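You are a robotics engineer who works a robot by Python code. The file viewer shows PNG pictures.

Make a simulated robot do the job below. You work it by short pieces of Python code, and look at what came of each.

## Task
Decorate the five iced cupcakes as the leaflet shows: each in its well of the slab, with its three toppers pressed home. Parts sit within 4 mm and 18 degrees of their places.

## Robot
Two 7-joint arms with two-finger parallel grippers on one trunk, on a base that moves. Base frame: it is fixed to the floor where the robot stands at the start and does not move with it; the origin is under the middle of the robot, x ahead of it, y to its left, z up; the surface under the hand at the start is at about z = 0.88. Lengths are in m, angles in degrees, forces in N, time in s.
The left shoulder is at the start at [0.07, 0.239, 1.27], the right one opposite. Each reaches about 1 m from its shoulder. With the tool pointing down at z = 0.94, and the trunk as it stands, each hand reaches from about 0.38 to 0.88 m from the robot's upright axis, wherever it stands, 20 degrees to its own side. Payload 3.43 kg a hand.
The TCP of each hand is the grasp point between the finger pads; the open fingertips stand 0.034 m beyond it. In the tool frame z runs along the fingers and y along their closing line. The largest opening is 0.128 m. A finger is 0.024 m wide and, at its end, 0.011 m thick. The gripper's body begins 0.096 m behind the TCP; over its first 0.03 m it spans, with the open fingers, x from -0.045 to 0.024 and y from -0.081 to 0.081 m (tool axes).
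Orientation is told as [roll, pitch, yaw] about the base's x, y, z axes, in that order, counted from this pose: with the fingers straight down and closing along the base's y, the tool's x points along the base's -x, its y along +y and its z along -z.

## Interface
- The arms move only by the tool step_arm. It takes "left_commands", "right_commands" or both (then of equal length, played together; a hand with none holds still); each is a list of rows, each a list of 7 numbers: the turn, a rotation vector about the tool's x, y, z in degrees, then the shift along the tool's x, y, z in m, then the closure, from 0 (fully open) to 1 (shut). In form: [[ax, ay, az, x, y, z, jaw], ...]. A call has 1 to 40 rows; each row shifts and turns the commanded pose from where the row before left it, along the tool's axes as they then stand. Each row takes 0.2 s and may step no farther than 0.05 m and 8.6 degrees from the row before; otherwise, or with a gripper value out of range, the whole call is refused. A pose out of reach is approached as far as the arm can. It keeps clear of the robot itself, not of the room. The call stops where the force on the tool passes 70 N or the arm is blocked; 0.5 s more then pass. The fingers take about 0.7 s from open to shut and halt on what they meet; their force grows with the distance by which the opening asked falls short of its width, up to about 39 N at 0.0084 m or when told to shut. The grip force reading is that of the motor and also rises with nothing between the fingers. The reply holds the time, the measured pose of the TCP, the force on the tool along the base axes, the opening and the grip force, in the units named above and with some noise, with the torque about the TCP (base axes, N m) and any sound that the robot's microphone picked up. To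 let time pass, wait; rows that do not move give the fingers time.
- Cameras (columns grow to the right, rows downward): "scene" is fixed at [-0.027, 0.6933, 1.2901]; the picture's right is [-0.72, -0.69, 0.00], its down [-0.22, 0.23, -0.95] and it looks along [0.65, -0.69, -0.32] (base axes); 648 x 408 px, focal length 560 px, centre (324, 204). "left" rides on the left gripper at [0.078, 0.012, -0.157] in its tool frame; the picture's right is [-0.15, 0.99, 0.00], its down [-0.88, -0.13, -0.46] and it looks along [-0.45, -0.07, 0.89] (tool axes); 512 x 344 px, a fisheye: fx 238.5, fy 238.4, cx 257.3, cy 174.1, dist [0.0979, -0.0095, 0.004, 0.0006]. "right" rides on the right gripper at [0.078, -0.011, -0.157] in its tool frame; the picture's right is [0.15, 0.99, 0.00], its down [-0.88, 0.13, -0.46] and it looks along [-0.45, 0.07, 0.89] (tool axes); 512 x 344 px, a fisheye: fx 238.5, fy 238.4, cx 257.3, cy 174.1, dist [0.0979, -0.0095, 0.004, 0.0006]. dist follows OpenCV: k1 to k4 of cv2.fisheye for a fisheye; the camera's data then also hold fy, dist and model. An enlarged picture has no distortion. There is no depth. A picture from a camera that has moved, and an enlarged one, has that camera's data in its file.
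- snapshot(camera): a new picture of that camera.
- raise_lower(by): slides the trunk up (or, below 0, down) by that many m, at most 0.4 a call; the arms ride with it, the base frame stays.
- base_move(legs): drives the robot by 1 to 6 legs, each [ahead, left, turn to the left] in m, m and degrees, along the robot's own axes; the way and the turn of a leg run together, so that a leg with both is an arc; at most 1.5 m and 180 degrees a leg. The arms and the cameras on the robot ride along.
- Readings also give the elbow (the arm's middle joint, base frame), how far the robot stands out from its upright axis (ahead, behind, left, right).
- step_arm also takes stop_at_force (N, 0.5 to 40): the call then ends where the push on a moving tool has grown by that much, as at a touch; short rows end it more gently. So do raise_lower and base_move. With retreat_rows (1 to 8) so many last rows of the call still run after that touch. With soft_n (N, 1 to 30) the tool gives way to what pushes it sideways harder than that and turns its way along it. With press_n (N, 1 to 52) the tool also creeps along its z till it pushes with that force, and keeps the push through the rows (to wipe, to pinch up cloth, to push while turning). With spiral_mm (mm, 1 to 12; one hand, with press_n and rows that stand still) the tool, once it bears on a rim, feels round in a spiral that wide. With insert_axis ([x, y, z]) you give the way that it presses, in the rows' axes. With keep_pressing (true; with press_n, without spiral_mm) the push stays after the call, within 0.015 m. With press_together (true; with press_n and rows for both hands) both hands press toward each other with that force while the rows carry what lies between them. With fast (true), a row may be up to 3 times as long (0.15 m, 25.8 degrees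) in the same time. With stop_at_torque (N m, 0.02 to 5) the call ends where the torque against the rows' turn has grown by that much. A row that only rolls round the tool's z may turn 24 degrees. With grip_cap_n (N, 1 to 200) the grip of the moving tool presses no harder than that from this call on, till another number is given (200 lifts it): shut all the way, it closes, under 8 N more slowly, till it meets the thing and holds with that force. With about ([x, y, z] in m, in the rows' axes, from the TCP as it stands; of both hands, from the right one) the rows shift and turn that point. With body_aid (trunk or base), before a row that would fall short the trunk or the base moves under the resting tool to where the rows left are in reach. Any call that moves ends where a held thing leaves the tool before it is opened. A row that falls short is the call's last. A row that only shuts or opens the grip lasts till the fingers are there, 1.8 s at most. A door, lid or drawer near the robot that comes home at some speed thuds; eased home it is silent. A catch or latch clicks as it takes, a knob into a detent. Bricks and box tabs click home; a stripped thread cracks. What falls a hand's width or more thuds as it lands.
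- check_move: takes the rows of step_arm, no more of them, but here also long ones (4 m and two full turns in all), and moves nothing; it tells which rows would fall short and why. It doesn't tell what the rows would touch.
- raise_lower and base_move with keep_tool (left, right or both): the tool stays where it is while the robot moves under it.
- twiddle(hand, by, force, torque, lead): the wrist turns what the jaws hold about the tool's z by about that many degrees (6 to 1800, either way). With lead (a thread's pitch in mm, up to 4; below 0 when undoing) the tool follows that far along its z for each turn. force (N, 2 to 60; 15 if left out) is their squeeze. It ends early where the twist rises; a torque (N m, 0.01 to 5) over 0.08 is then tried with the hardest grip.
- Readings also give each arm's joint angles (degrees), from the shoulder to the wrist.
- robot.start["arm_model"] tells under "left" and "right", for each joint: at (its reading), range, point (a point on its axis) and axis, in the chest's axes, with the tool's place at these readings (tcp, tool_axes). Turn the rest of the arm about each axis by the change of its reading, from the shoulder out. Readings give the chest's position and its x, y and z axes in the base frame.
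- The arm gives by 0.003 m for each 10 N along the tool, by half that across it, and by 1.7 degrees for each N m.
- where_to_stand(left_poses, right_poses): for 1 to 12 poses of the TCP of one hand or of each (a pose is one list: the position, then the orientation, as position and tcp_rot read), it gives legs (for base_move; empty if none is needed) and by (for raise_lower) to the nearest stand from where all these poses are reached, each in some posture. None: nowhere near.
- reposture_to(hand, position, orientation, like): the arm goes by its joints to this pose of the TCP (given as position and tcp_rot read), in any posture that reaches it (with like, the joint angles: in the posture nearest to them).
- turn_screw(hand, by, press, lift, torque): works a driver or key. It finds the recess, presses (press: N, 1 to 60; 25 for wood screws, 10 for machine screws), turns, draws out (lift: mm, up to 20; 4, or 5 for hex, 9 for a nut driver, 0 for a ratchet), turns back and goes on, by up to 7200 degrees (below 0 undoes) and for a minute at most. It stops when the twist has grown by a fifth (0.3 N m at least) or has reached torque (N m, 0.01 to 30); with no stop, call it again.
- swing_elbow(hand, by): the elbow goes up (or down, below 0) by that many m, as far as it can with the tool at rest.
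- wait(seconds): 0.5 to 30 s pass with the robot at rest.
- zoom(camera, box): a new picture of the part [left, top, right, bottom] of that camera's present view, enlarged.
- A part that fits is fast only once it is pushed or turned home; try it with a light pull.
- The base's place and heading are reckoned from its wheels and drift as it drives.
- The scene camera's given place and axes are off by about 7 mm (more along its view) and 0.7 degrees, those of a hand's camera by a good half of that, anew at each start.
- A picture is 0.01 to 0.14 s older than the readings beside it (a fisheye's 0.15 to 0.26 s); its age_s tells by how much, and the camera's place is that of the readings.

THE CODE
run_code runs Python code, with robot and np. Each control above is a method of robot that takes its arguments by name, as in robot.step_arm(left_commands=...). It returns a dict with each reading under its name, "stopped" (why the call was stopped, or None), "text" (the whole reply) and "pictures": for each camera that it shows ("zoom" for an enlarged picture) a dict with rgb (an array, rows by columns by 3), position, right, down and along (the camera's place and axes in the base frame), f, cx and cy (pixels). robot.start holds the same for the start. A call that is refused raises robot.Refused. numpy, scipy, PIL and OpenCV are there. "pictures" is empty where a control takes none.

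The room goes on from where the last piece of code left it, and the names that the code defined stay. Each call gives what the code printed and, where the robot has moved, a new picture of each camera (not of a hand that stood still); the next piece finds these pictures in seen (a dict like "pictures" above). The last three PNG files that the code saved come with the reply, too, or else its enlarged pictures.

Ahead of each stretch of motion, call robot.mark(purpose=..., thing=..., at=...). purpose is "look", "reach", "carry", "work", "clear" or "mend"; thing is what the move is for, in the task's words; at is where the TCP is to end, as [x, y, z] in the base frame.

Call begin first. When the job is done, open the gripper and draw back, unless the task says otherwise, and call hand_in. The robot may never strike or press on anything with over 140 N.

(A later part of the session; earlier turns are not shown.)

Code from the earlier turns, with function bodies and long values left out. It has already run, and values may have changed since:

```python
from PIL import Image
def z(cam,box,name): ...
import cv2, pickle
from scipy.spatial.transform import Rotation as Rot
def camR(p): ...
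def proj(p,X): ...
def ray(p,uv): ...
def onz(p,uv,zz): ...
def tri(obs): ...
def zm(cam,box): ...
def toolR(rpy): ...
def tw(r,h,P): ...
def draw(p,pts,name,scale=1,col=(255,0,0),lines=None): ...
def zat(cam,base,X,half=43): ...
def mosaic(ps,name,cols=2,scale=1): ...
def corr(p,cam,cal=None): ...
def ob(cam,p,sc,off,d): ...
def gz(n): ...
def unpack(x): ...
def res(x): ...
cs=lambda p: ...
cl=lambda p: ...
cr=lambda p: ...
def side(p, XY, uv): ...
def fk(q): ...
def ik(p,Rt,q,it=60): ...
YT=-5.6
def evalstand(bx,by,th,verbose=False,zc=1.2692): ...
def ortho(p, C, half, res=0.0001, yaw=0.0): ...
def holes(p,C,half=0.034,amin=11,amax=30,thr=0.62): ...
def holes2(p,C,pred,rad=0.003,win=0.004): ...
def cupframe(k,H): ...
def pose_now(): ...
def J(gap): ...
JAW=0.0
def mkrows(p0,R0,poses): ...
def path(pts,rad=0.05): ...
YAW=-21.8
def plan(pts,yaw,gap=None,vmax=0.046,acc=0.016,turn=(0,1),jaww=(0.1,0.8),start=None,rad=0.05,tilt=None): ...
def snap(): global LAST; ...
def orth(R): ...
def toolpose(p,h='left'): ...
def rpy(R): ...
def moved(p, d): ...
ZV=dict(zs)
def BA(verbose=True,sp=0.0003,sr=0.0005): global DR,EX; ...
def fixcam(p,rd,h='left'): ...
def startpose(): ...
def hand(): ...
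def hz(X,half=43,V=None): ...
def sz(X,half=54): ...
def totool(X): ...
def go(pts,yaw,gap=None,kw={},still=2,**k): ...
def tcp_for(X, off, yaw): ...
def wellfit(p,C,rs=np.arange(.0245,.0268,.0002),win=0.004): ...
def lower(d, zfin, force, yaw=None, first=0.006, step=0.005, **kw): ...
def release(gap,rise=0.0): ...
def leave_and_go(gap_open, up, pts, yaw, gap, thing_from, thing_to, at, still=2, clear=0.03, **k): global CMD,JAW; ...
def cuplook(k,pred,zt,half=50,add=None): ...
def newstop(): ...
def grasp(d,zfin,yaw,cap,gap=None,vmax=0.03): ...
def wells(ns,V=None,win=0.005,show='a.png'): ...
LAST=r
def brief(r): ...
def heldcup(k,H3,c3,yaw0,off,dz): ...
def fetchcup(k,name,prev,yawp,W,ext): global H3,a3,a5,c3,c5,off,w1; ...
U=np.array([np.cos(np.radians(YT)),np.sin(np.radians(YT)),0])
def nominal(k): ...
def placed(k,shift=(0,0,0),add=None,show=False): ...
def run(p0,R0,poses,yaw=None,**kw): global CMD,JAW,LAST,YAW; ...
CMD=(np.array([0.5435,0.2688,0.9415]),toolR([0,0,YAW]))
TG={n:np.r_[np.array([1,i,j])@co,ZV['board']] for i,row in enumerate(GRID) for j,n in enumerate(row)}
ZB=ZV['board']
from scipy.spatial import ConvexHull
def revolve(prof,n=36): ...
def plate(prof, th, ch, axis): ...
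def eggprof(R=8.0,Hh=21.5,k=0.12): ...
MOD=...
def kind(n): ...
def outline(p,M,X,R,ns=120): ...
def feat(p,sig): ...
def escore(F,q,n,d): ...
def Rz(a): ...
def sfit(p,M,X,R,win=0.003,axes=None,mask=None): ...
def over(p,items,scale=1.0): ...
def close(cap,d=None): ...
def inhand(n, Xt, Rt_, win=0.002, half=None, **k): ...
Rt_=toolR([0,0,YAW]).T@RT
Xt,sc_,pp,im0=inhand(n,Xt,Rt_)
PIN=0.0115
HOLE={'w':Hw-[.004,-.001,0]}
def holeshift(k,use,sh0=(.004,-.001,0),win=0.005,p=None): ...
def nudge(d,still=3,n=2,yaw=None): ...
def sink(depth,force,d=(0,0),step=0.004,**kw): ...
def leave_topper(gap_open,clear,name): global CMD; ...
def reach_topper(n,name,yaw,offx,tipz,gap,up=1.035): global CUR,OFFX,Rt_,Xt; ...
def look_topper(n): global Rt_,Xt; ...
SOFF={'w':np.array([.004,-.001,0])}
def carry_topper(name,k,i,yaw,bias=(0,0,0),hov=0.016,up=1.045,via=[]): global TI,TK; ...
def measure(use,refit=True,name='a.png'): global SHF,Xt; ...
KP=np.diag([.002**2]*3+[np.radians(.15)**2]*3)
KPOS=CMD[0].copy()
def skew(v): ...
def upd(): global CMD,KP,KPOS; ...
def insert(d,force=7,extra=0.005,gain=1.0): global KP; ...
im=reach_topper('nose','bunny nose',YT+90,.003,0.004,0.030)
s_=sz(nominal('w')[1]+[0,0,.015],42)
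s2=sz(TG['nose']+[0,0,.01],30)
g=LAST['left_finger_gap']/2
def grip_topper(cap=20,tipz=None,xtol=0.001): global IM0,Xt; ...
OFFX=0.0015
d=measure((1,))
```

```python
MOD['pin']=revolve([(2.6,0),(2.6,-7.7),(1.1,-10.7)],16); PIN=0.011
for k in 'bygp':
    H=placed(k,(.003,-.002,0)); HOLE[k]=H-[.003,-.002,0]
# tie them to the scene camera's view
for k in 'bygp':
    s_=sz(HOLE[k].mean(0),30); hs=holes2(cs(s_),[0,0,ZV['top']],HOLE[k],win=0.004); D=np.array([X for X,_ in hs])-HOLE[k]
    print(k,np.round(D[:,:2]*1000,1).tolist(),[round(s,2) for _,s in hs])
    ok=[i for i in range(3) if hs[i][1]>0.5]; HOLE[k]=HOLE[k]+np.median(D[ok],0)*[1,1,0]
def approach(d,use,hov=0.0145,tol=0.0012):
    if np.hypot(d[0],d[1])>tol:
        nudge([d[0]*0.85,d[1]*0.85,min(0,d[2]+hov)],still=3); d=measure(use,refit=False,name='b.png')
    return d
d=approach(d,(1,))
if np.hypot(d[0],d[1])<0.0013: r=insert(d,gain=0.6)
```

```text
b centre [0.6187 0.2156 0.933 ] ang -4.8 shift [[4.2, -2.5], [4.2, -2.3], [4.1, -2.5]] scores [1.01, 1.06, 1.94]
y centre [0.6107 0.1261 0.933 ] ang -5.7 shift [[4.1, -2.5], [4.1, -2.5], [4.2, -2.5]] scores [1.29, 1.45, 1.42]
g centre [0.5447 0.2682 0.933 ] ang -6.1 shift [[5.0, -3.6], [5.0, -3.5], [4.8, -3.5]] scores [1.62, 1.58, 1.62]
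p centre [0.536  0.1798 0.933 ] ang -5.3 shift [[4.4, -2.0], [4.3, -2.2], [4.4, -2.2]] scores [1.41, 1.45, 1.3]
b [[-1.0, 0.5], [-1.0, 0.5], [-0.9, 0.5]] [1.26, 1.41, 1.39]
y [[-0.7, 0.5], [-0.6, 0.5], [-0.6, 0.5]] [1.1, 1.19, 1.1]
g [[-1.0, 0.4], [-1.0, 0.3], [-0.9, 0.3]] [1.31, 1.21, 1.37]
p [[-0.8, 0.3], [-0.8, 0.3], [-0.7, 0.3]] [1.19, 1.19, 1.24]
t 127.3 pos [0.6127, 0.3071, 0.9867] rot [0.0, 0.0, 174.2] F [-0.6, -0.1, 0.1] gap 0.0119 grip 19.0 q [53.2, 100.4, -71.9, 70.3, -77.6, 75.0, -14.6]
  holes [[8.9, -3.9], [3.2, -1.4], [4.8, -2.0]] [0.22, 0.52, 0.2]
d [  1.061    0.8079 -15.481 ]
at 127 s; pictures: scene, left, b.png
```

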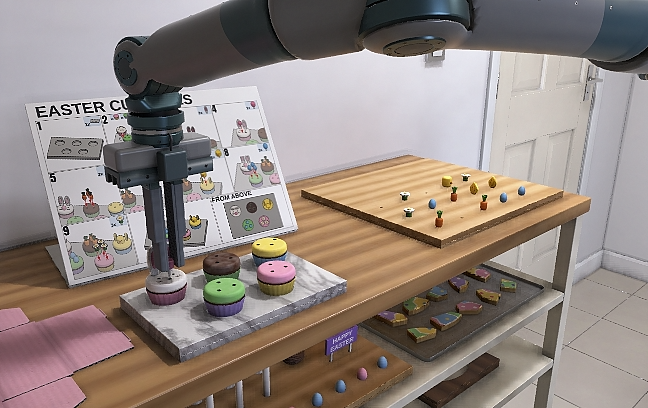

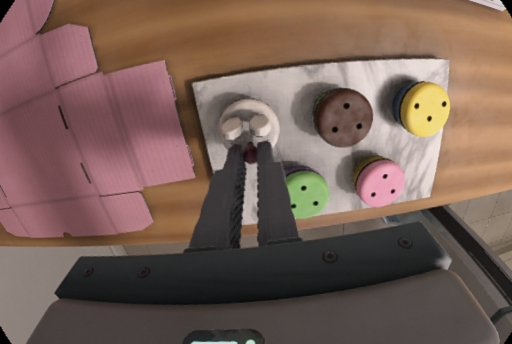

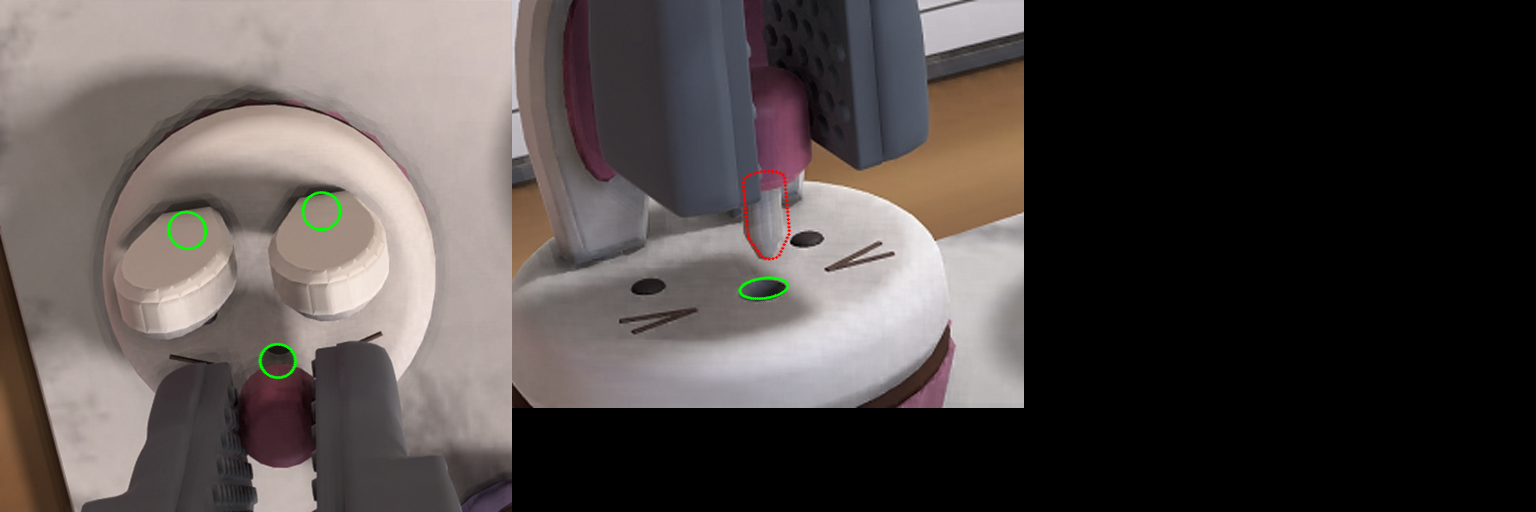

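```python
r=insert(d,gain=0.7)
```

```text
t 129.5 pos [0.6153, 0.3083, 0.9708] rot [0.0, 0.0, 174.3] F [0.0, 1.4, 1.6] gap 0.0119 grip 19.4 q [52.2, 99.6, -73.3, 69.7, -76.9, 72.9, -14.8]
   >> heard: snap
   >> stopped in row 7 (left hand): the force on the tool changed by as much as was asked; the commanded pose now lies on the row's line, as far along as the tool got
sank 15.9 expected 15.5
at 129 s; pictures: scene, left, a.png
```

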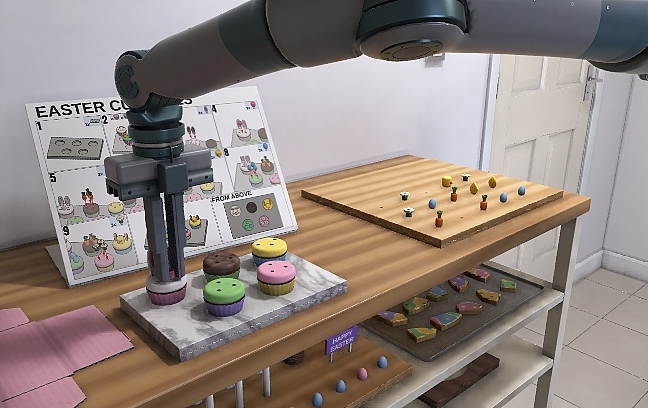

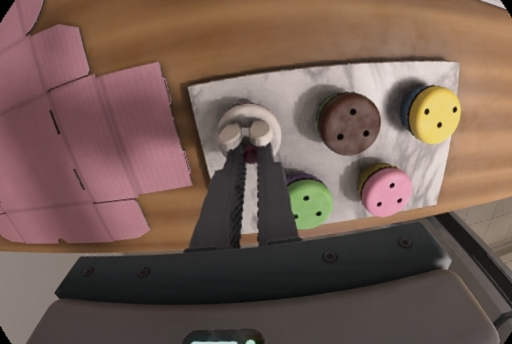

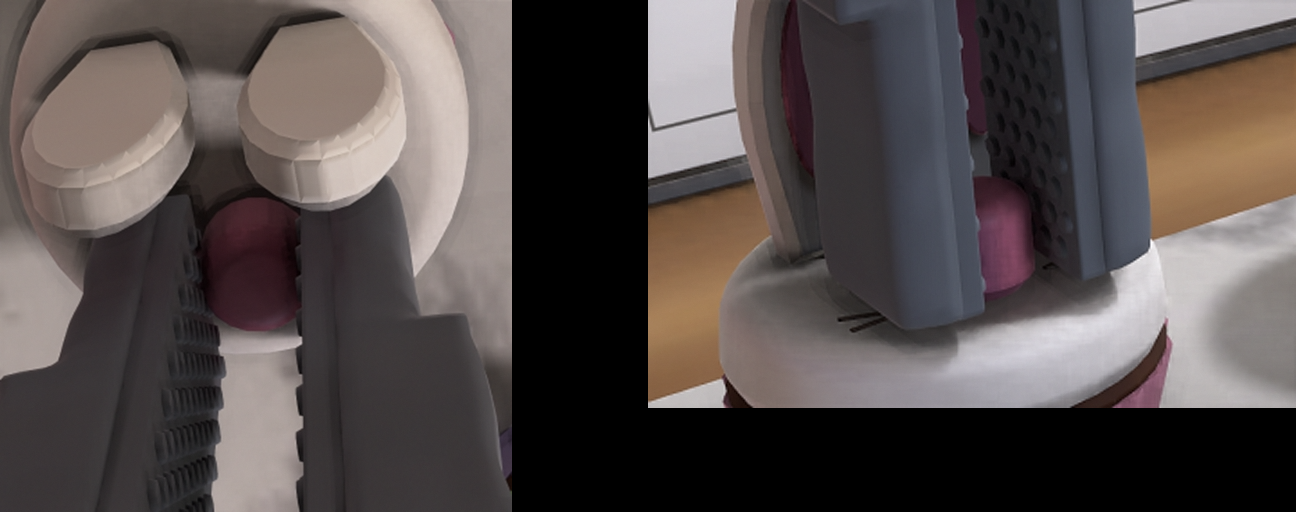

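```python
leave_topper(0.022,0.056,'bunny nose')
im=reach_topper('c1','carrot',YT+60,-.002,0.004,0.032,up=1.05)
s_=sz(nominal('w')[1]+[0,0,.015],42)
mosaic([im,s_],'a.png',2)
```

```text
t 131.3 pos [0.616, 0.3075, 1.0277] rot [-0.1, -0.1, 174.3] F [-0.1, -0.6, -1.0] gap 0.022 grip 0.0 q [53.2, 101.2, -65.6, 70.3, -79.6, 81.2, -14.1]
t 137.4 pos [0.4938, -0.204, 0.9332] rot [0.3, -0.2, 54.6] F [1.4, 0.1, -1.0] gap 0.0309 grip 0.0 q [49.1, 70.0, -62.4, 138.3, -107.3, 92.4, -38.9]
   miss mm [-2.183   2.1818 -2.0621] rows 26
   filter [-0.6  0.6 -1.4] [ 0.05  0.01 -0.  ]
c1 off grid [1.9 0.1 0. ] in tool [-1.5001 -3.262  35.9268] score 0.56
at 137 s; pictures: scene, left, a.png
```

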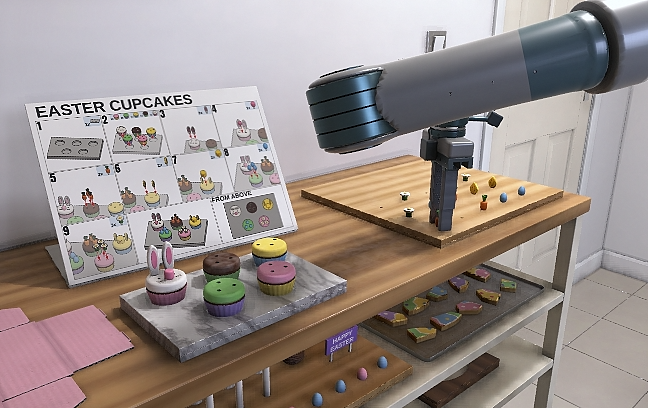

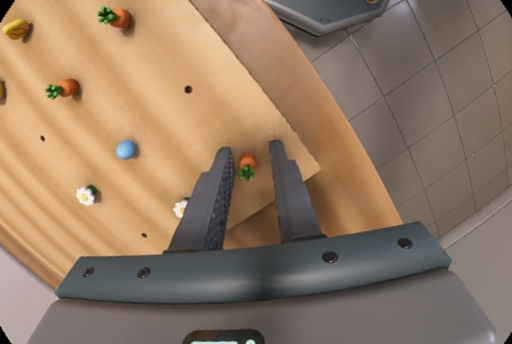

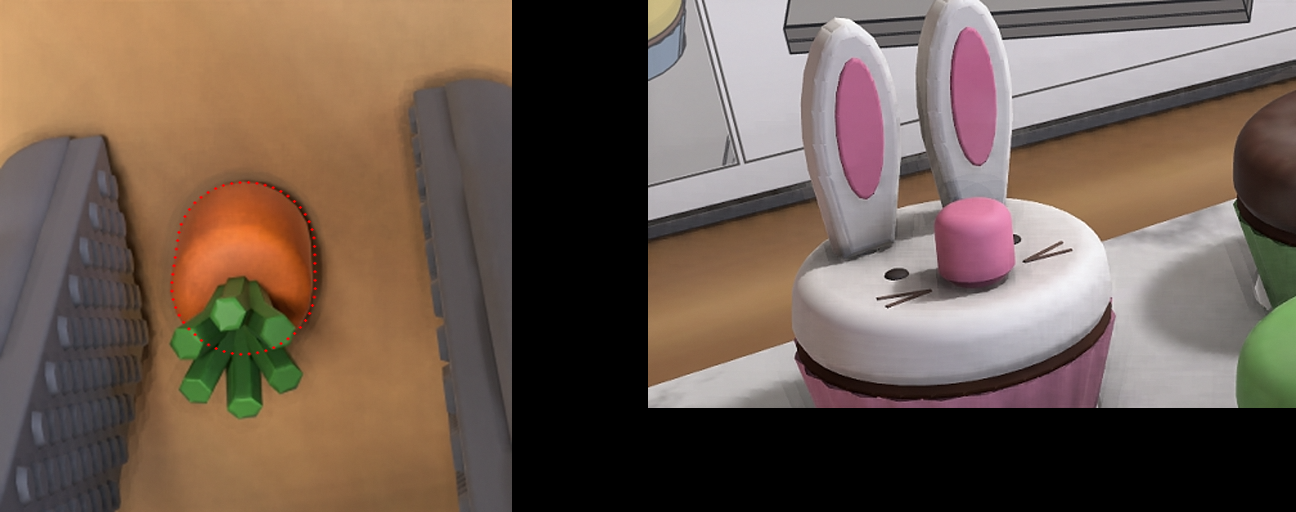

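```python
grip_topper(tipz=0.004)
SOFF['b']=np.array([.0035,-.002,0])
carry_topper('carrot','b',1,YT+120,hov=0.019)
d=measure((0,2))
```

```text
t 139.2 pos [0.4971, -0.2061, 0.9362] rot [0.3, -0.2, 54.6] F [0.5, 0.4, 0.3] gap 0.013 grip 18.0 q [49.6, 69.7, -62.1, 138.0, -106.6, 92.8, -39.1]
   filter [-0.2  0.3  0.1] [0.03 0.02 0.01]
in hand [-1.0001 -2.2    38.469 ] 0.41
t 143.9 pos [0.6107, 0.227, 0.9896] rot [0.1, 0.0, 114.2] F [-0.3, -1.2, -0.6] gap 0.013 grip 17.4 q [51.8, 102.4, -68.8, 86.1, -80.9, 74.3, -60.0]
   miss mm [-0.0955  0.2858 -0.869 ] rows 20
   filter [ 0.1  0.1 -0.4] [-0.02  0.01 -0.02]
in hand [-2.4001 -2.3    38.469 ] 0.39
  holes [[3.0, -1.0], [3.0, -1.0], [2.9, -1.2]] [0.79, 0.4, 1.49]
d [  0.1331  -0.6707 -18.1271]
at 144 s; pictures: scene, left, a.png
```

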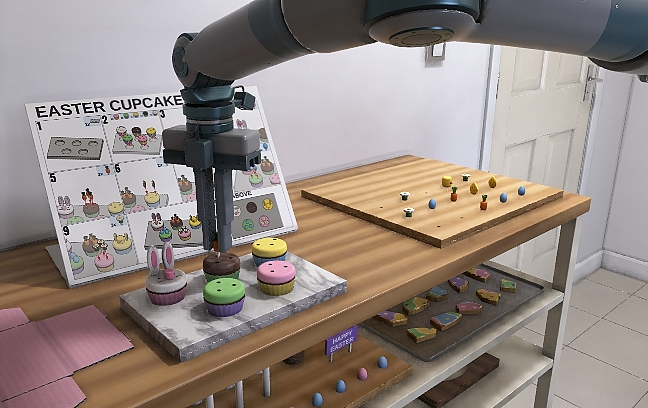

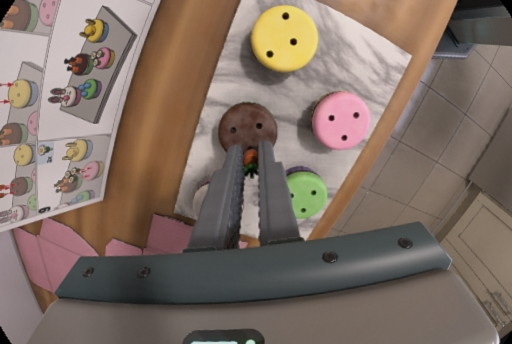

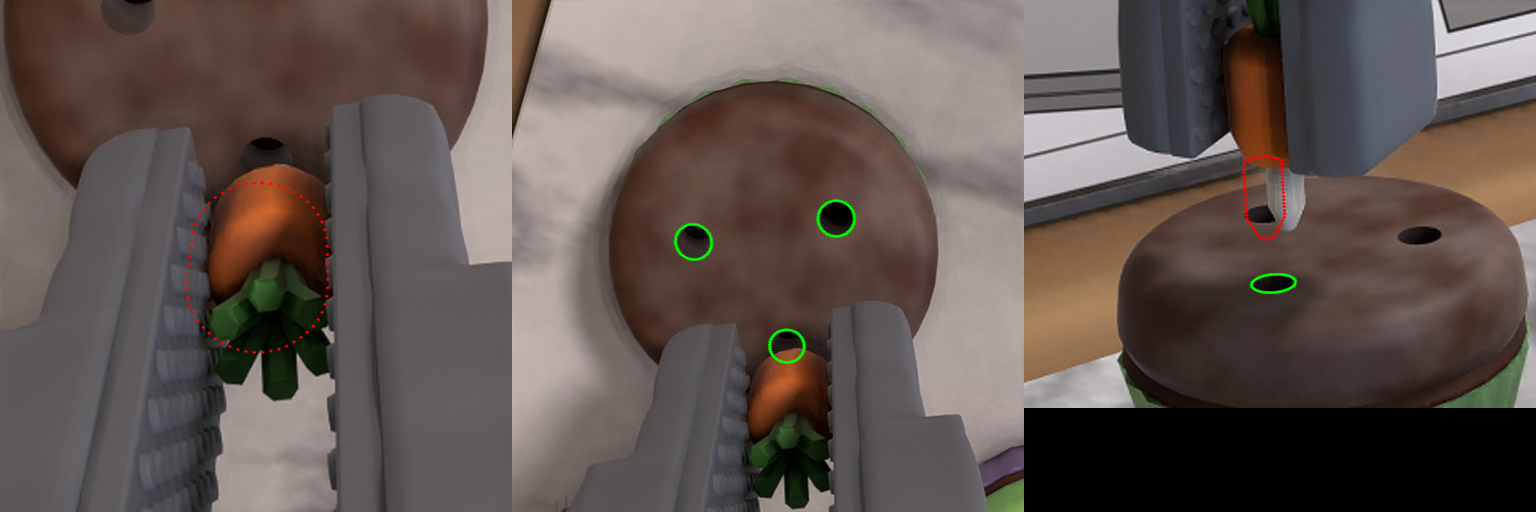

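```python
def fingermask(p,margin=6):
    p_,R_=pose_now(); g=LAST['left_finger_gap']/2; m=np.zeros(p['rgb'].shape[:2],np.uint8)
    for s in(-1,1):
        pts=np.array([[x,s*y,z_] for x in(-.012,.012) for y in(g-.0003,g+.012) for z_ in(-.03,.034)])
        uv=proj(p,p_+pts@R_.T); cv2.fillConvexPoly(m,np.int32(np.round(uv[ConvexHull(uv).vertices])),1)
    return cv2.dilate(m,np.ones((2*margin+1,2*margin+1),np.uint8))
def inhand(n,Xt,Rt_,win=0.003,half=None,**k):
    p_,R_=pose_now(); Xt=np.array([Xt[0],0.0001,Xt[2]]); R=R_@Rt_; M=MOD[kind(n)]
    pp=hz(p_+R_@Xt+R@M.mean(0),half or 30); q_=cl(pp); F=feat(q_,1.5); fm=fingermask(q_)
    xs=np.arange(-win,win+1e-9,.0001); sc=[]
    for dx in xs:
        q,nn=outline(q_,M,p_+R_@(Xt+[dx,0,0]),R,200); ii=np.clip(np.int32(q),0,511)
        keep=(fm[ii[:,1],ii[:,0]]==0)&(np.abs(nn[:,1])>0.4)
        if kind(n)=='c': keep&=q[:,1]<q[:,1].mean()
        sc.append(escore(F,q,nn,2.0)[keep].mean() if keep.sum()>5 else 0)
    i=int(np.argmax(sc)); Xt=Xt+[xs[i],0,0]
    return Xt,sc[i],pp,over(q_,[(M,p_+R_@Xt,R)])
def pinfit(Xw):
    # lateral and vertical offset of the pin in the scene picture from where Xw puts it
    s_=sz(HOLE[TK][TI]+[0,0,.012],30); q=cs(s_); vd=(Xw-q['position'])*[1,1,0]; vd/=np.linalg.norm(vd); lat=np.array([vd[1],-vd[0],0])
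    X,sc_=sfit(q,MOD['pin'],Xw,np.eye(3),win=0.003,axes=[lat,[0,0,1]],mask=lambda q,n:q[:,1]>q[:,1].min()+0.35*np.ptp(q[:,1]))
    return (X-Xw)@lat,(X-Xw)[2],sc_,lat,s_,X
def measure(use,refit=True,name='a.png'):
    global Xt,SHF
    ims=[]
    if refit:
        X2,sc_,pp,im1=inhand(CUR,Xt,Rt_); print('in hand',X2*1000,round(sc_,2),'change',round((X2-Xt)[0]*1000,1)); ims.append(im1); Xt=X2
    SHF,p=holeshift(TK,use,SOFF.get(TK,np.array([.003,-.0015,0]))); Xw=tw(LAST,'left',Xt); H=HOLE[TK][TI]+SHF; d=H-Xw; print('d',d*1000)
    ring=revolve([(3,0),(3,0.01)],24)
    ims.append(over(cl(p),[(ring,h+SHF,np.eye(3),(0,255,0)) for h in HOLE[TK]]))
    el,ez,sc_,lat,s_,Xp=pinfit(Xw-SHF); (Hs,hs_),=holes2(cs(s_),[0,0,ZV['top']],[HOLE[TK][TI]],win=0.002)
    print('  scene: pin off by lateral %.1f up %.1f (score %.2f); hole off %.1f (%.2f); lateral d: scene %.1f hand %.1f'%(el*1000,ez*1000,sc_,(Hs-HOLE[TK][TI])@lat*1000,hs_,(Hs-Xp)@lat*1000,d@lat*1000))
    ims.append(over(cs(s_),[(MOD['pin'],Xw-SHF,np.eye(3)),(ring,H-SHF,np.eye(3),(0,255,0))])[:,80:592])
    mosaic(ims,name,3); return d
d=measure((0,2))
```

```text
in hand [-0.8001  0.1    38.469 ] 0.78 change 1.6
  holes [[3.0, -1.0], [3.0, -1.0], [2.9, -1.2]] [0.79, 0.4, 1.5]
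d [  1.6663   1.7725 -18.1313]
  scene: pin off by lateral 0.0 up 1.1 (score 0.58); hole off -0.0 (1.21); lateral d: scene -2.4 hand -2.4
at 144 s; pictures: a.png
```

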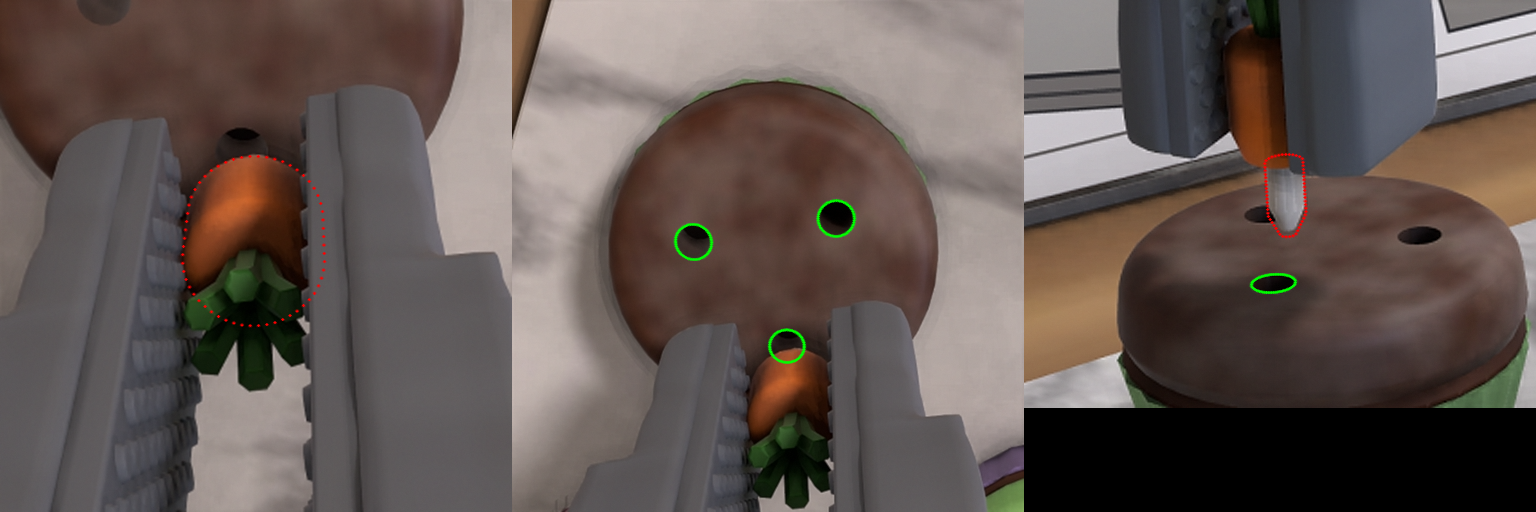

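```python
def approach(d,use,hov=0.0145,tol=0.0011,g=0.7):
    if np.hypot(d[0],d[1])>tol:
        nudge([d[0]*g,d[1]*g,min(0,d[2]+hov)],still=3); d=measure(use,refit=False,name='b.png')
    return d
d=approach(d,(0,2))
if np.hypot(d[0],d[1])<0.0015: r=insert(d,gain=0.7)
```

```text
t 145.0 pos [0.6127, 0.2269, 0.986] rot [0.1, 0.0, 114.2] F [-0.2, 0.1, -0.1] gap 0.013 grip 18.2 q [51.6, 102.1, -69.1, 85.7, -80.9, 73.9, -60.2]
  holes [[3.5, -1.8], [5.4, -4.8], [3.5, -1.8]] [0.78, 0.31, 1.49]
d [  0.2163   1.2225 -14.5313]
  scene: pin off by lateral 0.2 up 1.7 (score 0.55); hole off -0.0 (1.15); lateral d: scene -1.3 hand -1.1
t 146.8 pos [0.6133, 0.2283, 0.9694] rot [0.0, -0.1, 114.3] F [0.9, 1.9, 4.6] gap 0.013 grip 17.7 q [50.7, 101.4, -70.6, 85.3, -80.9, 71.5, -60.2]
   >> heard: snap
sank 16.6 expected 14.5
at 147 s; pictures: scene, left, b.png, a.png
```

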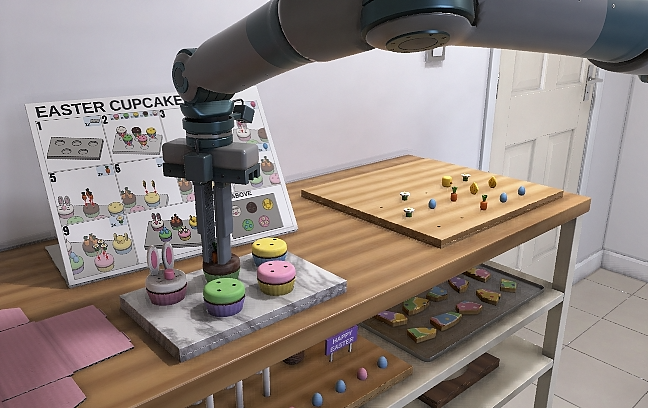

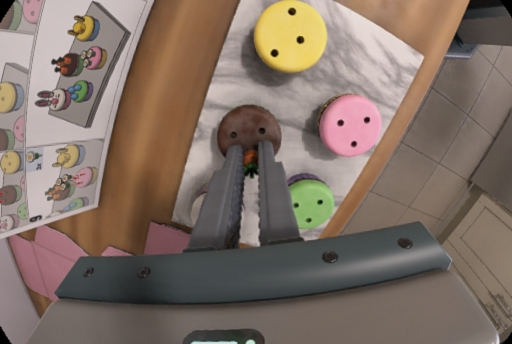

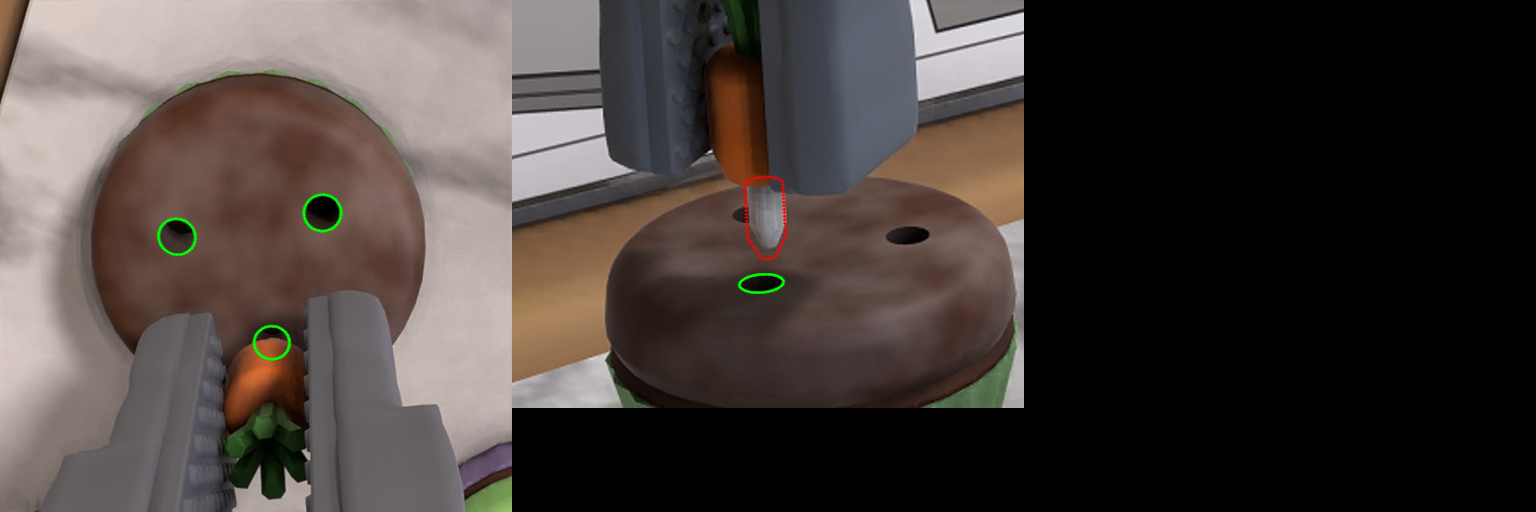

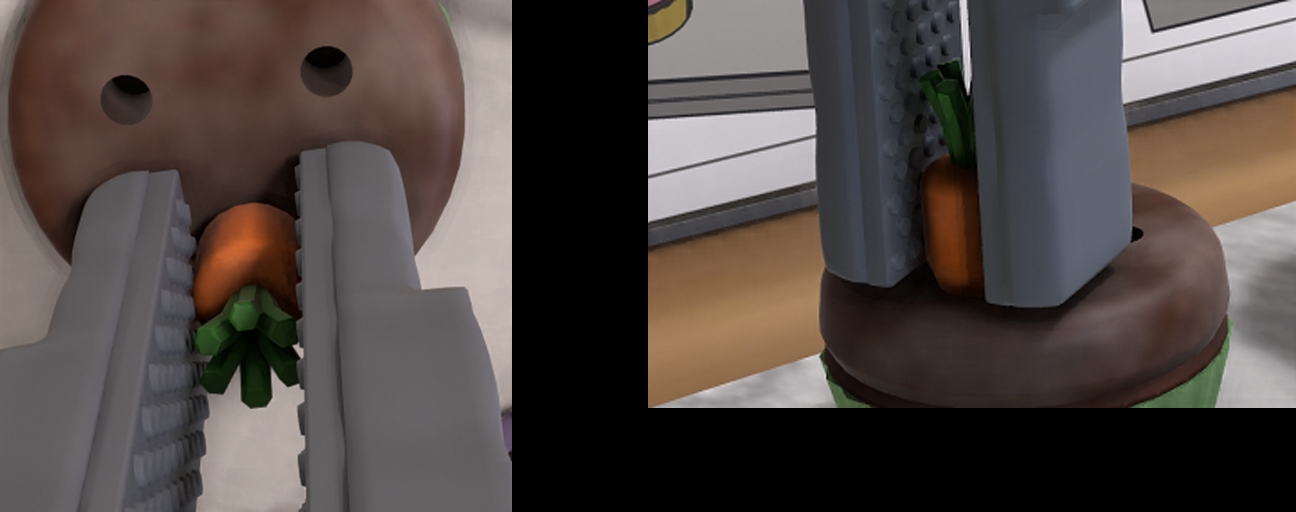

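```python
def fetch(n,name,ypick,offx,tipz,gap,k,i,yplace,bias,use,width,cap=20,xtol=0.001,up=1.05):
    im=reach_topper(n,name,ypick,offx,tipz+0.002,gap,up=up)
    Image.fromarray(im).save('c.png')
    assert abs(Xt[1])<0.005 and abs(Xt[0]-offx)<0.006
    grip_topper(cap,tipz=tipz,xtol=xtol)
    mosaic([im,IM0],'c.png',2,0.6)
    assert abs(LAST['left_finger_gap']-width)<0.0022,LAST['left_finger_gap']
    assert abs(Xt[0]-offx)<0.0028
    carry_topper(name,k,i,yplace,bias=bias,hov=0.018)
    return measure(use)
def xdir(yaw): return toolR([0,0,yaw])[:,0]
leave_topper(0.023,0.042,'carrot')
d=fetch('c3','carrot',YT+60,-.004,0.0045,0.032,'b',0,YT+120,.001*xdir(YT+120),(2,),0.0135)
```

```text
t 148.3 pos [0.6131, 0.2294, 1.0094] rot [0.1, -0.2, 114.2] F [-0.3, 0.1, 0.1] gap 0.0229 grip 0.1 q [51.5, 102.9, -65.7, 85.9, -81.0, 77.2, -60.1]
t 153.4 pos [0.4821, -0.3568, 0.9401] rot [0.0, 0.0, 54.5] F [1.0, -0.3, 0.4] gap 0.032 grip 0.1 q [66.5, 46.2, -78.7, 133.5, -105.9, 96.7, -18.9]
   miss mm [1.9875 0.2994 2.3379] rows 22
   filter [0.5 0.  0.9] [-0.03  0.01  0.02]
c3 off grid [2.2 0.  0. ] in tool [-2.8344  1.1115 42.8379] score 0.52
t 155.3 pos [0.4787, -0.3579, 0.9355] rot [0.0, -0.1, 54.5] F [-1.0, -0.3, 1.7] gap 0.0132 grip 18.1 q [65.9, 46.0, -79.1, 133.6, -106.7, 96.6, -18.7]
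   filter [-0.1 -0.1  0.4] [-0. -0.  0.]
in hand [-4.1    0.1   38.369] 0.73
t 160.7 pos [0.6368, 0.2089, 0.9869] rot [0.2, -0.1, 114.6] F [0.3, 0.0, 0.5] gap 0.0131 grip 18.0 q [59.7, 98.2, -71.4, 84.3, -84.7, 79.2, -57.4]
   miss mm [ 2.5812 -1.4177 -2.469 ] rows 23
   filter [ 0.6 -0.3 -0.9] [-0.03  0.03 -0.  ]
in hand [-5.     0.1   38.369] 0.76 change -0.9
  holes [[3.3, -3.0], [6.8, 2.8], [3.6, -2.3]] [0.33, 0.05, 1.39]
d [ -2.3071   1.1612 -15.5404]
  scene: pin off by lateral -1.0 up 1.8 (score 0.56); hole off 0.1 (0.01); lateral d: scene 1.4 hand 0.4
at 161 s; pictures: scene, left, c.png, a.png
```

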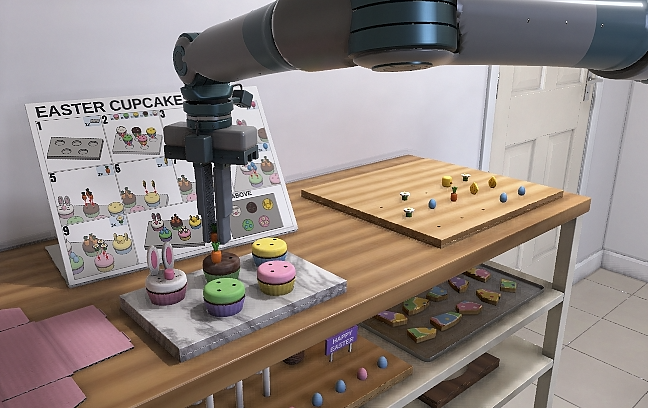

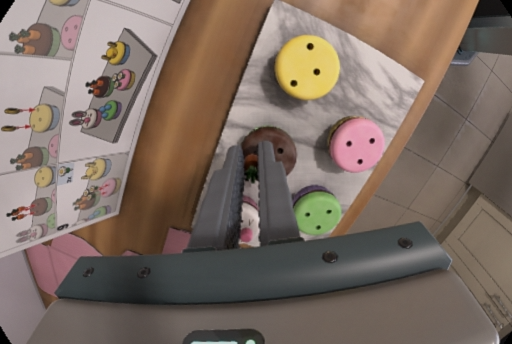

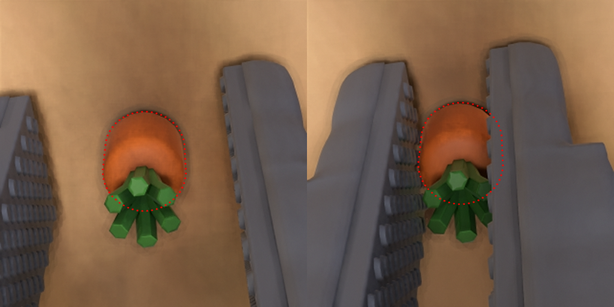

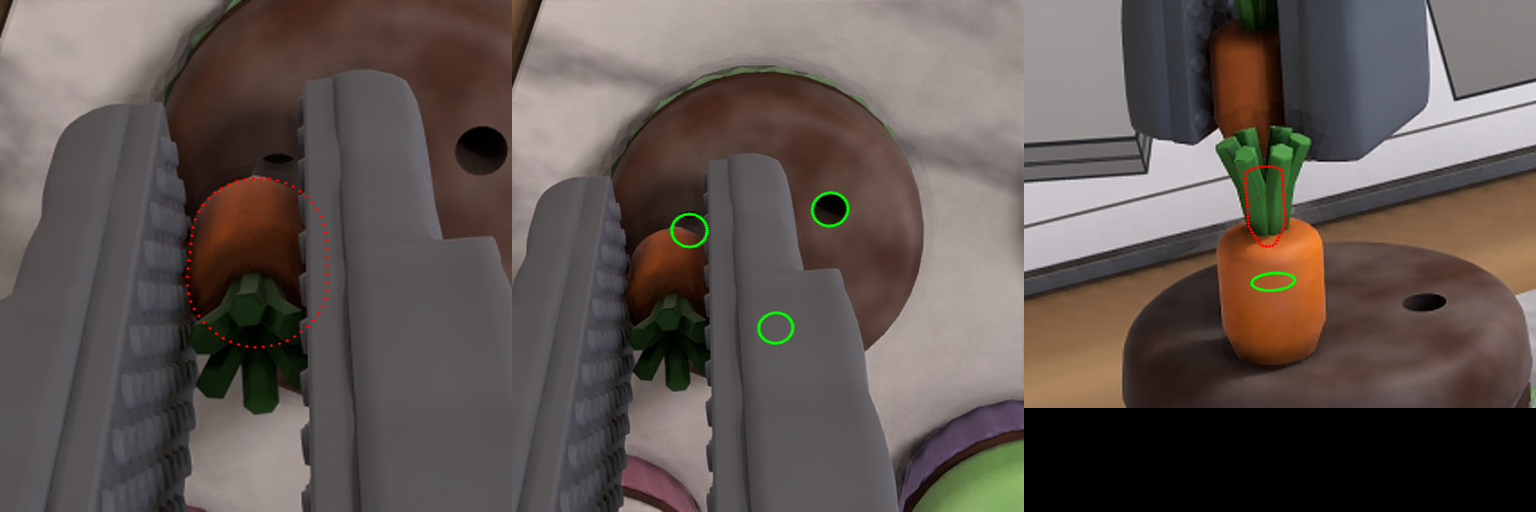

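```python
d=approach(d,(2,),g=0.8)
if np.hypot(d[0],d[1])<0.0015: r=insert(d,gain=0.7,extra=0.006)
```

```text
t 161.8 pos [0.6344, 0.2101, 0.9877] rot [0.2, -0.1, 114.6] F [0.4, 0.2, 0.5] gap 0.0131 grip 17.5 q [59.5, 98.5, -71.5, 84.6, -84.5, 78.9, -57.5]
  holes [[1.7, -3.8], [4.7, 2.8], [3.9, -1.0]] [0.26, 0.04, 1.38]
d [  0.3929   1.3612 -16.3404]
  scene: pin off by lateral -0.4 up 1.8 (score 0.57); hole off 0.1 (0.01); lateral d: scene -0.8 hand -1.3
t 164.0 pos [0.6338, 0.2115, 0.9688] rot [0.2, 0.0, 114.6] F [-0.3, 0.2, 1.2] gap 0.0131 grip 18.2 q [58.1, 98.1, -73.2, 84.0, -84.0, 75.8, -57.9]
   >> heard: snap
   >> stopped in row 7 (left hand): the force on the tool changed by as much as was asked; the commanded pose now lies on the row's line, as far along as the tool got
sank 18.9 expected 16.3
at 164 s; pictures: scene, left, b.png, a.png
```

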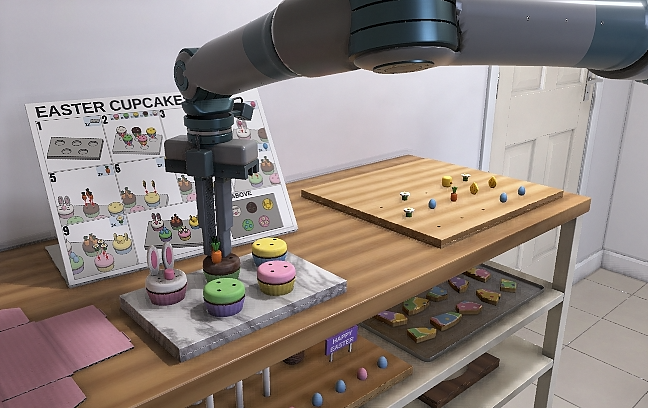

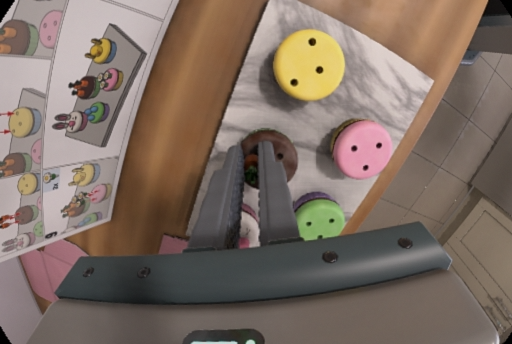

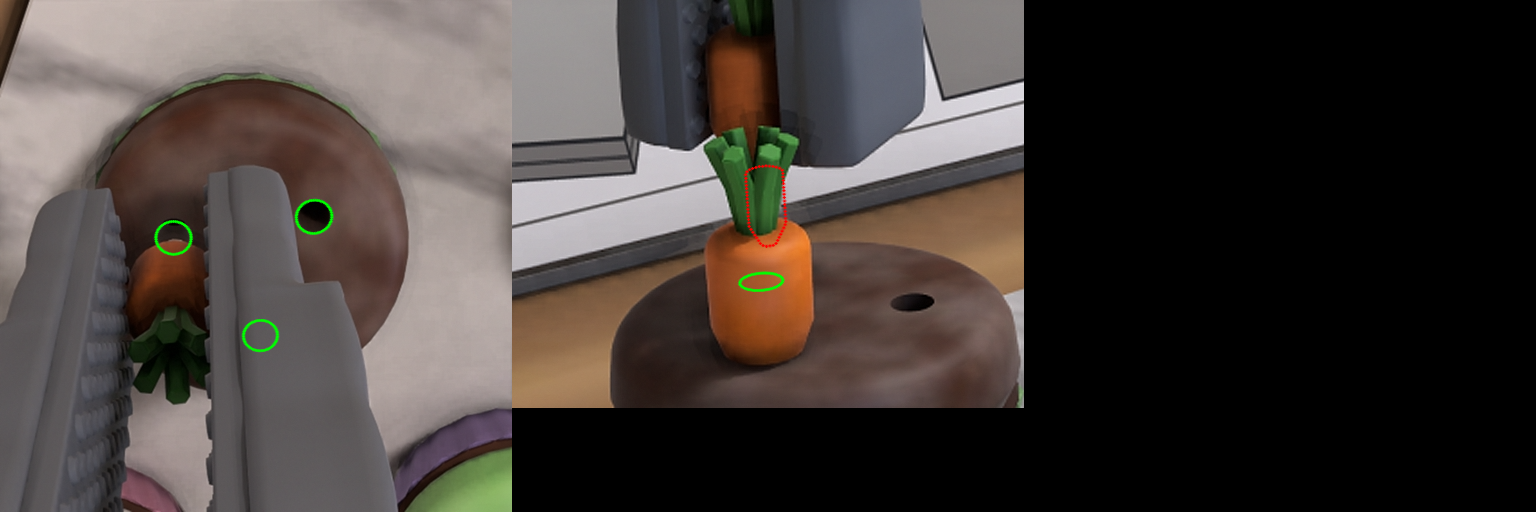

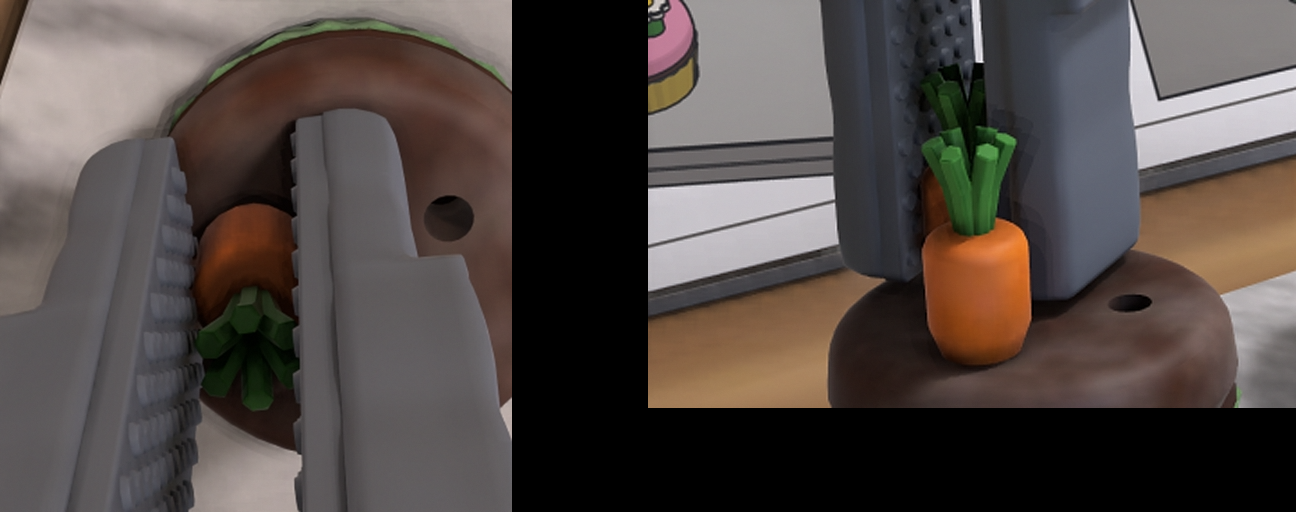

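```python
def holefit(q,X,occ=None,win=0.005,rad=0.003):
    g=cv2.GaussianBlur(np.log(q['rgb'].astype(np.float32).sum(2)+20),(0,0),0.9)
    th=np.linspace(0,2*np.pi,72,endpoint=False); E=np.stack([np.cos(th),np.sin(th),0*th],1)
    u0=proj(q,X); ro=proj(q,X+(rad+.00035)*E)-u0; ri=proj(q,X+(rad-.00035)*E)-u0
    d=np.arange(-win,win+1e-9,.0001); D=np.stack(np.meshgrid(d,d,[0.]),-1).reshape(-1,3); uc=proj(q,X+D)
    def smp(im,r_,it=cv2.INTER_LINEAR):
        a=(uc[:,None]+r_[None]-.5).astype(np.float32); return cv2.remap(im,a[...,0],a[...,1],it)
    v=smp(g,ro)-smp(g,ri); v=np.sign(v)*np.sqrt(np.abs(v))
    w=np.ones_like(v) if occ is None else 1.0-np.maximum(smp(occ,ro,cv2.INTER_NEAREST),smp(occ,ri,cv2.INTER_NEAREST))
    sc=(v*w).sum(1)/(w.sum(1)+14); i=sc.argmax()
    return X+D[i],float(sc[i]),float(w[i].mean())
def holeshift(k,use,sh0=(.004,-.001,0),win=0.005,p=None):
    pred=HOLE[k]+np.array(sh0); p=p or hz(pred.mean(0),45); q=cl(p)
    occ=fingermask(q,3); p_,R_=pose_now(); o,_=outline(q,MOD[kind(CUR)],p_+R_@Xt,R_@Rt_)
    m=np.zeros_like(occ); cv2.fillConvexPoly(m,np.int32(np.round(o)),1); occ=np.maximum(occ,cv2.dilate(m,np.ones((5,5),np.uint8)))
    hs=[holefit(q,pred[i],occ,win) for i in use]; D=np.array([h[0]-HOLE[k][i] for h,i in zip(hs,use)])
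    print('  holes',np.round(D[:,:2]*1000,1).tolist(),'score,visible',[(round(h[1],2),round(h[2],2)) for h in hs])
    w=np.array([max(h[1],0.01)**2*h[2]**2+1e-9 for h in hs]); S=(D*w[:,None]).sum(0)/w.sum()*[1,1,0]
    C=cupframe(k,HOLE[k])[0] if k!='w' else None
    def mk(o,n):
        ii=np.clip(np.int32(o),0,511); return occ[ii[:,1],ii[:,0]]==0
    Xc,sc_=sfit(q,MOD['cup'],C+S,np.eye(3),win=0.002,mask=mk); print('  outline gives',np.round((Xc-C)[:2]*1000,1),round(sc_,2))
    return S,p
def rescene(k,free):
    s_=sz(HOLE[k].mean(0),30); hs=[holefit(cs(s_),HOLE[k][i],win=0.004) for i in free]
    D=np.array([h[0]-HOLE[k][i] for h,i in zip(hs,free)]); print('  scene holes',k,np.round(D[:,:2]*1000,1).tolist(),[round(h[1],2) for h in hs]); return D
leave_topper(0.022,0.042,'carrot')
d=fetch('c2','carrot',YT+60,-.004,0.0045,0.032,'b',2,YT+60,.0015*xdir(YT+60),(2,),0.0135)
```

```text
t 165.8 pos [0.6325, 0.2117, 1.0117] rot [0.2, 0.0, 114.6] F [-0.3, 0.2, -0.2] gap 0.0218 grip 0.0 q [59.5, 99.2, -68.2, 84.7, -84.5, 82.2, -57.7]
t 170.5 pos [0.5556, -0.3664, 0.9379] rot [-0.1, 0.3, 54.3] F [0.4, -0.8, 1.5] gap 0.0317 grip 0.1 q [65.4, 45.9, -73.9, 121.2, -105.7, 96.5, -31.9]
   miss mm [ 0.6627 -1.7552  0.1379] rows 21
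   filter [ 0.1 -0.4  0.1] [-0.02  0.01 -0.  ]
c2 off grid [ 1.1 -0.8  0. ] in tool [-4.1932  1.7419 40.6135] score 0.53
t 172.3 pos [0.5551, -0.3643, 0.936] rot [0.1, 0.2, 54.2] F [1.4, 0.4, 0.3] gap 0.0129 grip 17.3 q [65.2, 46.0, -74.1, 121.1, -105.8, 96.5, -32.1]
   filter [ 0.3 -0.1  0.1] [-0.    0.02 -0.01]
in hand [-2.5932  0.1    38.619 ] 0.69
t 177.4 pos [0.6083, 0.2013, 0.9882] rot [0.1, 0.3, 54.2] F [0.6, 0.4, -0.7] gap 0.0129 grip 17.0 q [63.4, 101.8, -77.2, 90.7, -84.7, 76.8, -114.9]
   miss mm [ 0.2478 -0.0614 -1.419 ] rows 23
   filter [ 0.1 -0.  -0.6] [-0.03  0.02 -0.01]
in hand [-2.4932  0.1    38.619 ] 0.95 change 0.1
  holes [[3.4, -0.4]] score,visible [(0.76, 0.22)]
  outline gives [ 2.4 -1.7] 0.58
d [  0.7492   3.0918 -16.5688]
  scene: pin off by lateral 0.0 up 0.7 (score 0.57); hole off -0.1 (1.15); lateral d: scene -3.1 hand -2.9
at 177 s; pictures: scene, left, c.png, a.png
```

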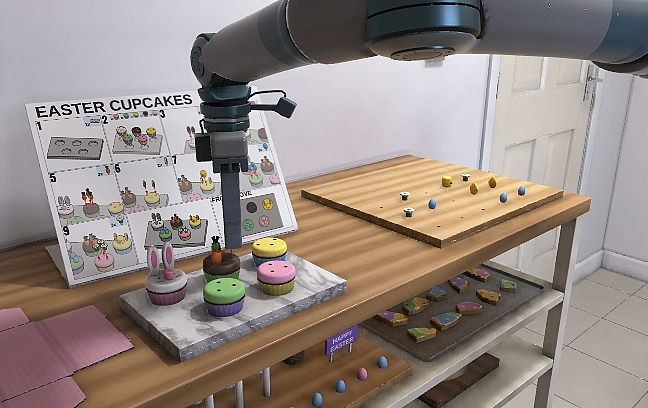

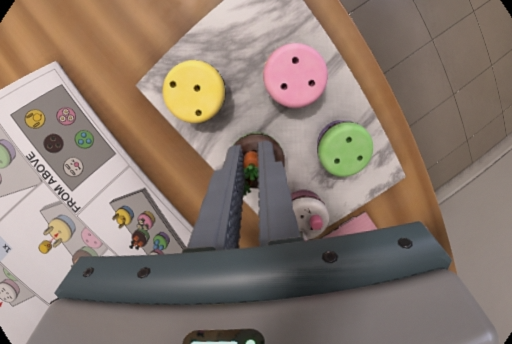

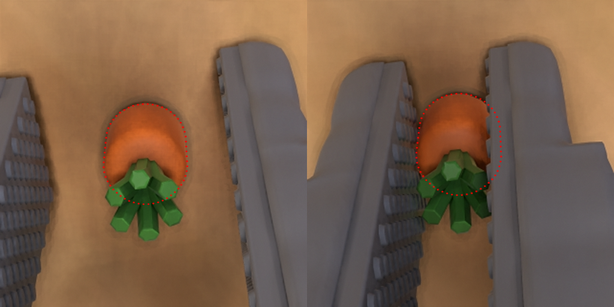

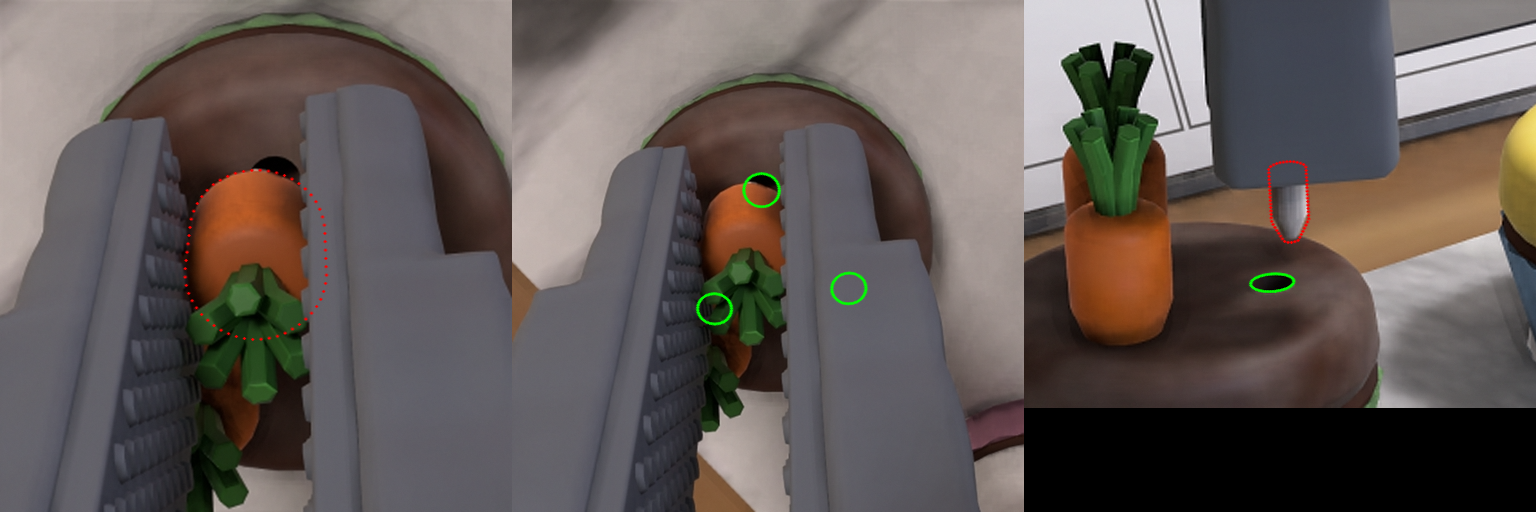

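```python
d=approach(d,(2,),g=0.85,hov=0.015)
if np.hypot(d[0],d[1])<0.0015: r=insert(d,gain=0.7,extra=0.006)
```

```text
t 178.5 pos [0.6085, 0.2033, 0.9859] rot [0.1, 0.3, 54.2] F [0.7, -1.0, 0.1] gap 0.0129 grip 16.6 q [63.3, 101.7, -77.3, 90.1, -84.5, 76.6, -115.5]
  holes [[2.5, -1.5]] score,visible [(0.99, 0.49)]
  outline gives [ 1.7 -2.7] 0.57
d [ -0.3508  -0.0082 -14.2688]
  scene: pin off by lateral 0.5 up 1.6 (score 0.54); hole off -0.1 (1.15); lateral d: scene -0.4 hand 0.2
t 180.3 pos [0.6078, 0.2041, 0.9715] rot [0.0, 0.0, 54.4] F [-0.6, 0.9, 3.6] gap 0.0129 grip 17.3 q [62.3, 101.1, -78.9, 89.7, -84.5, 73.9, -115.5]
   >> heard: snap
sank 14.4 expected 14.3
at 180 s; pictures: scene, left, b.png, a.png
```

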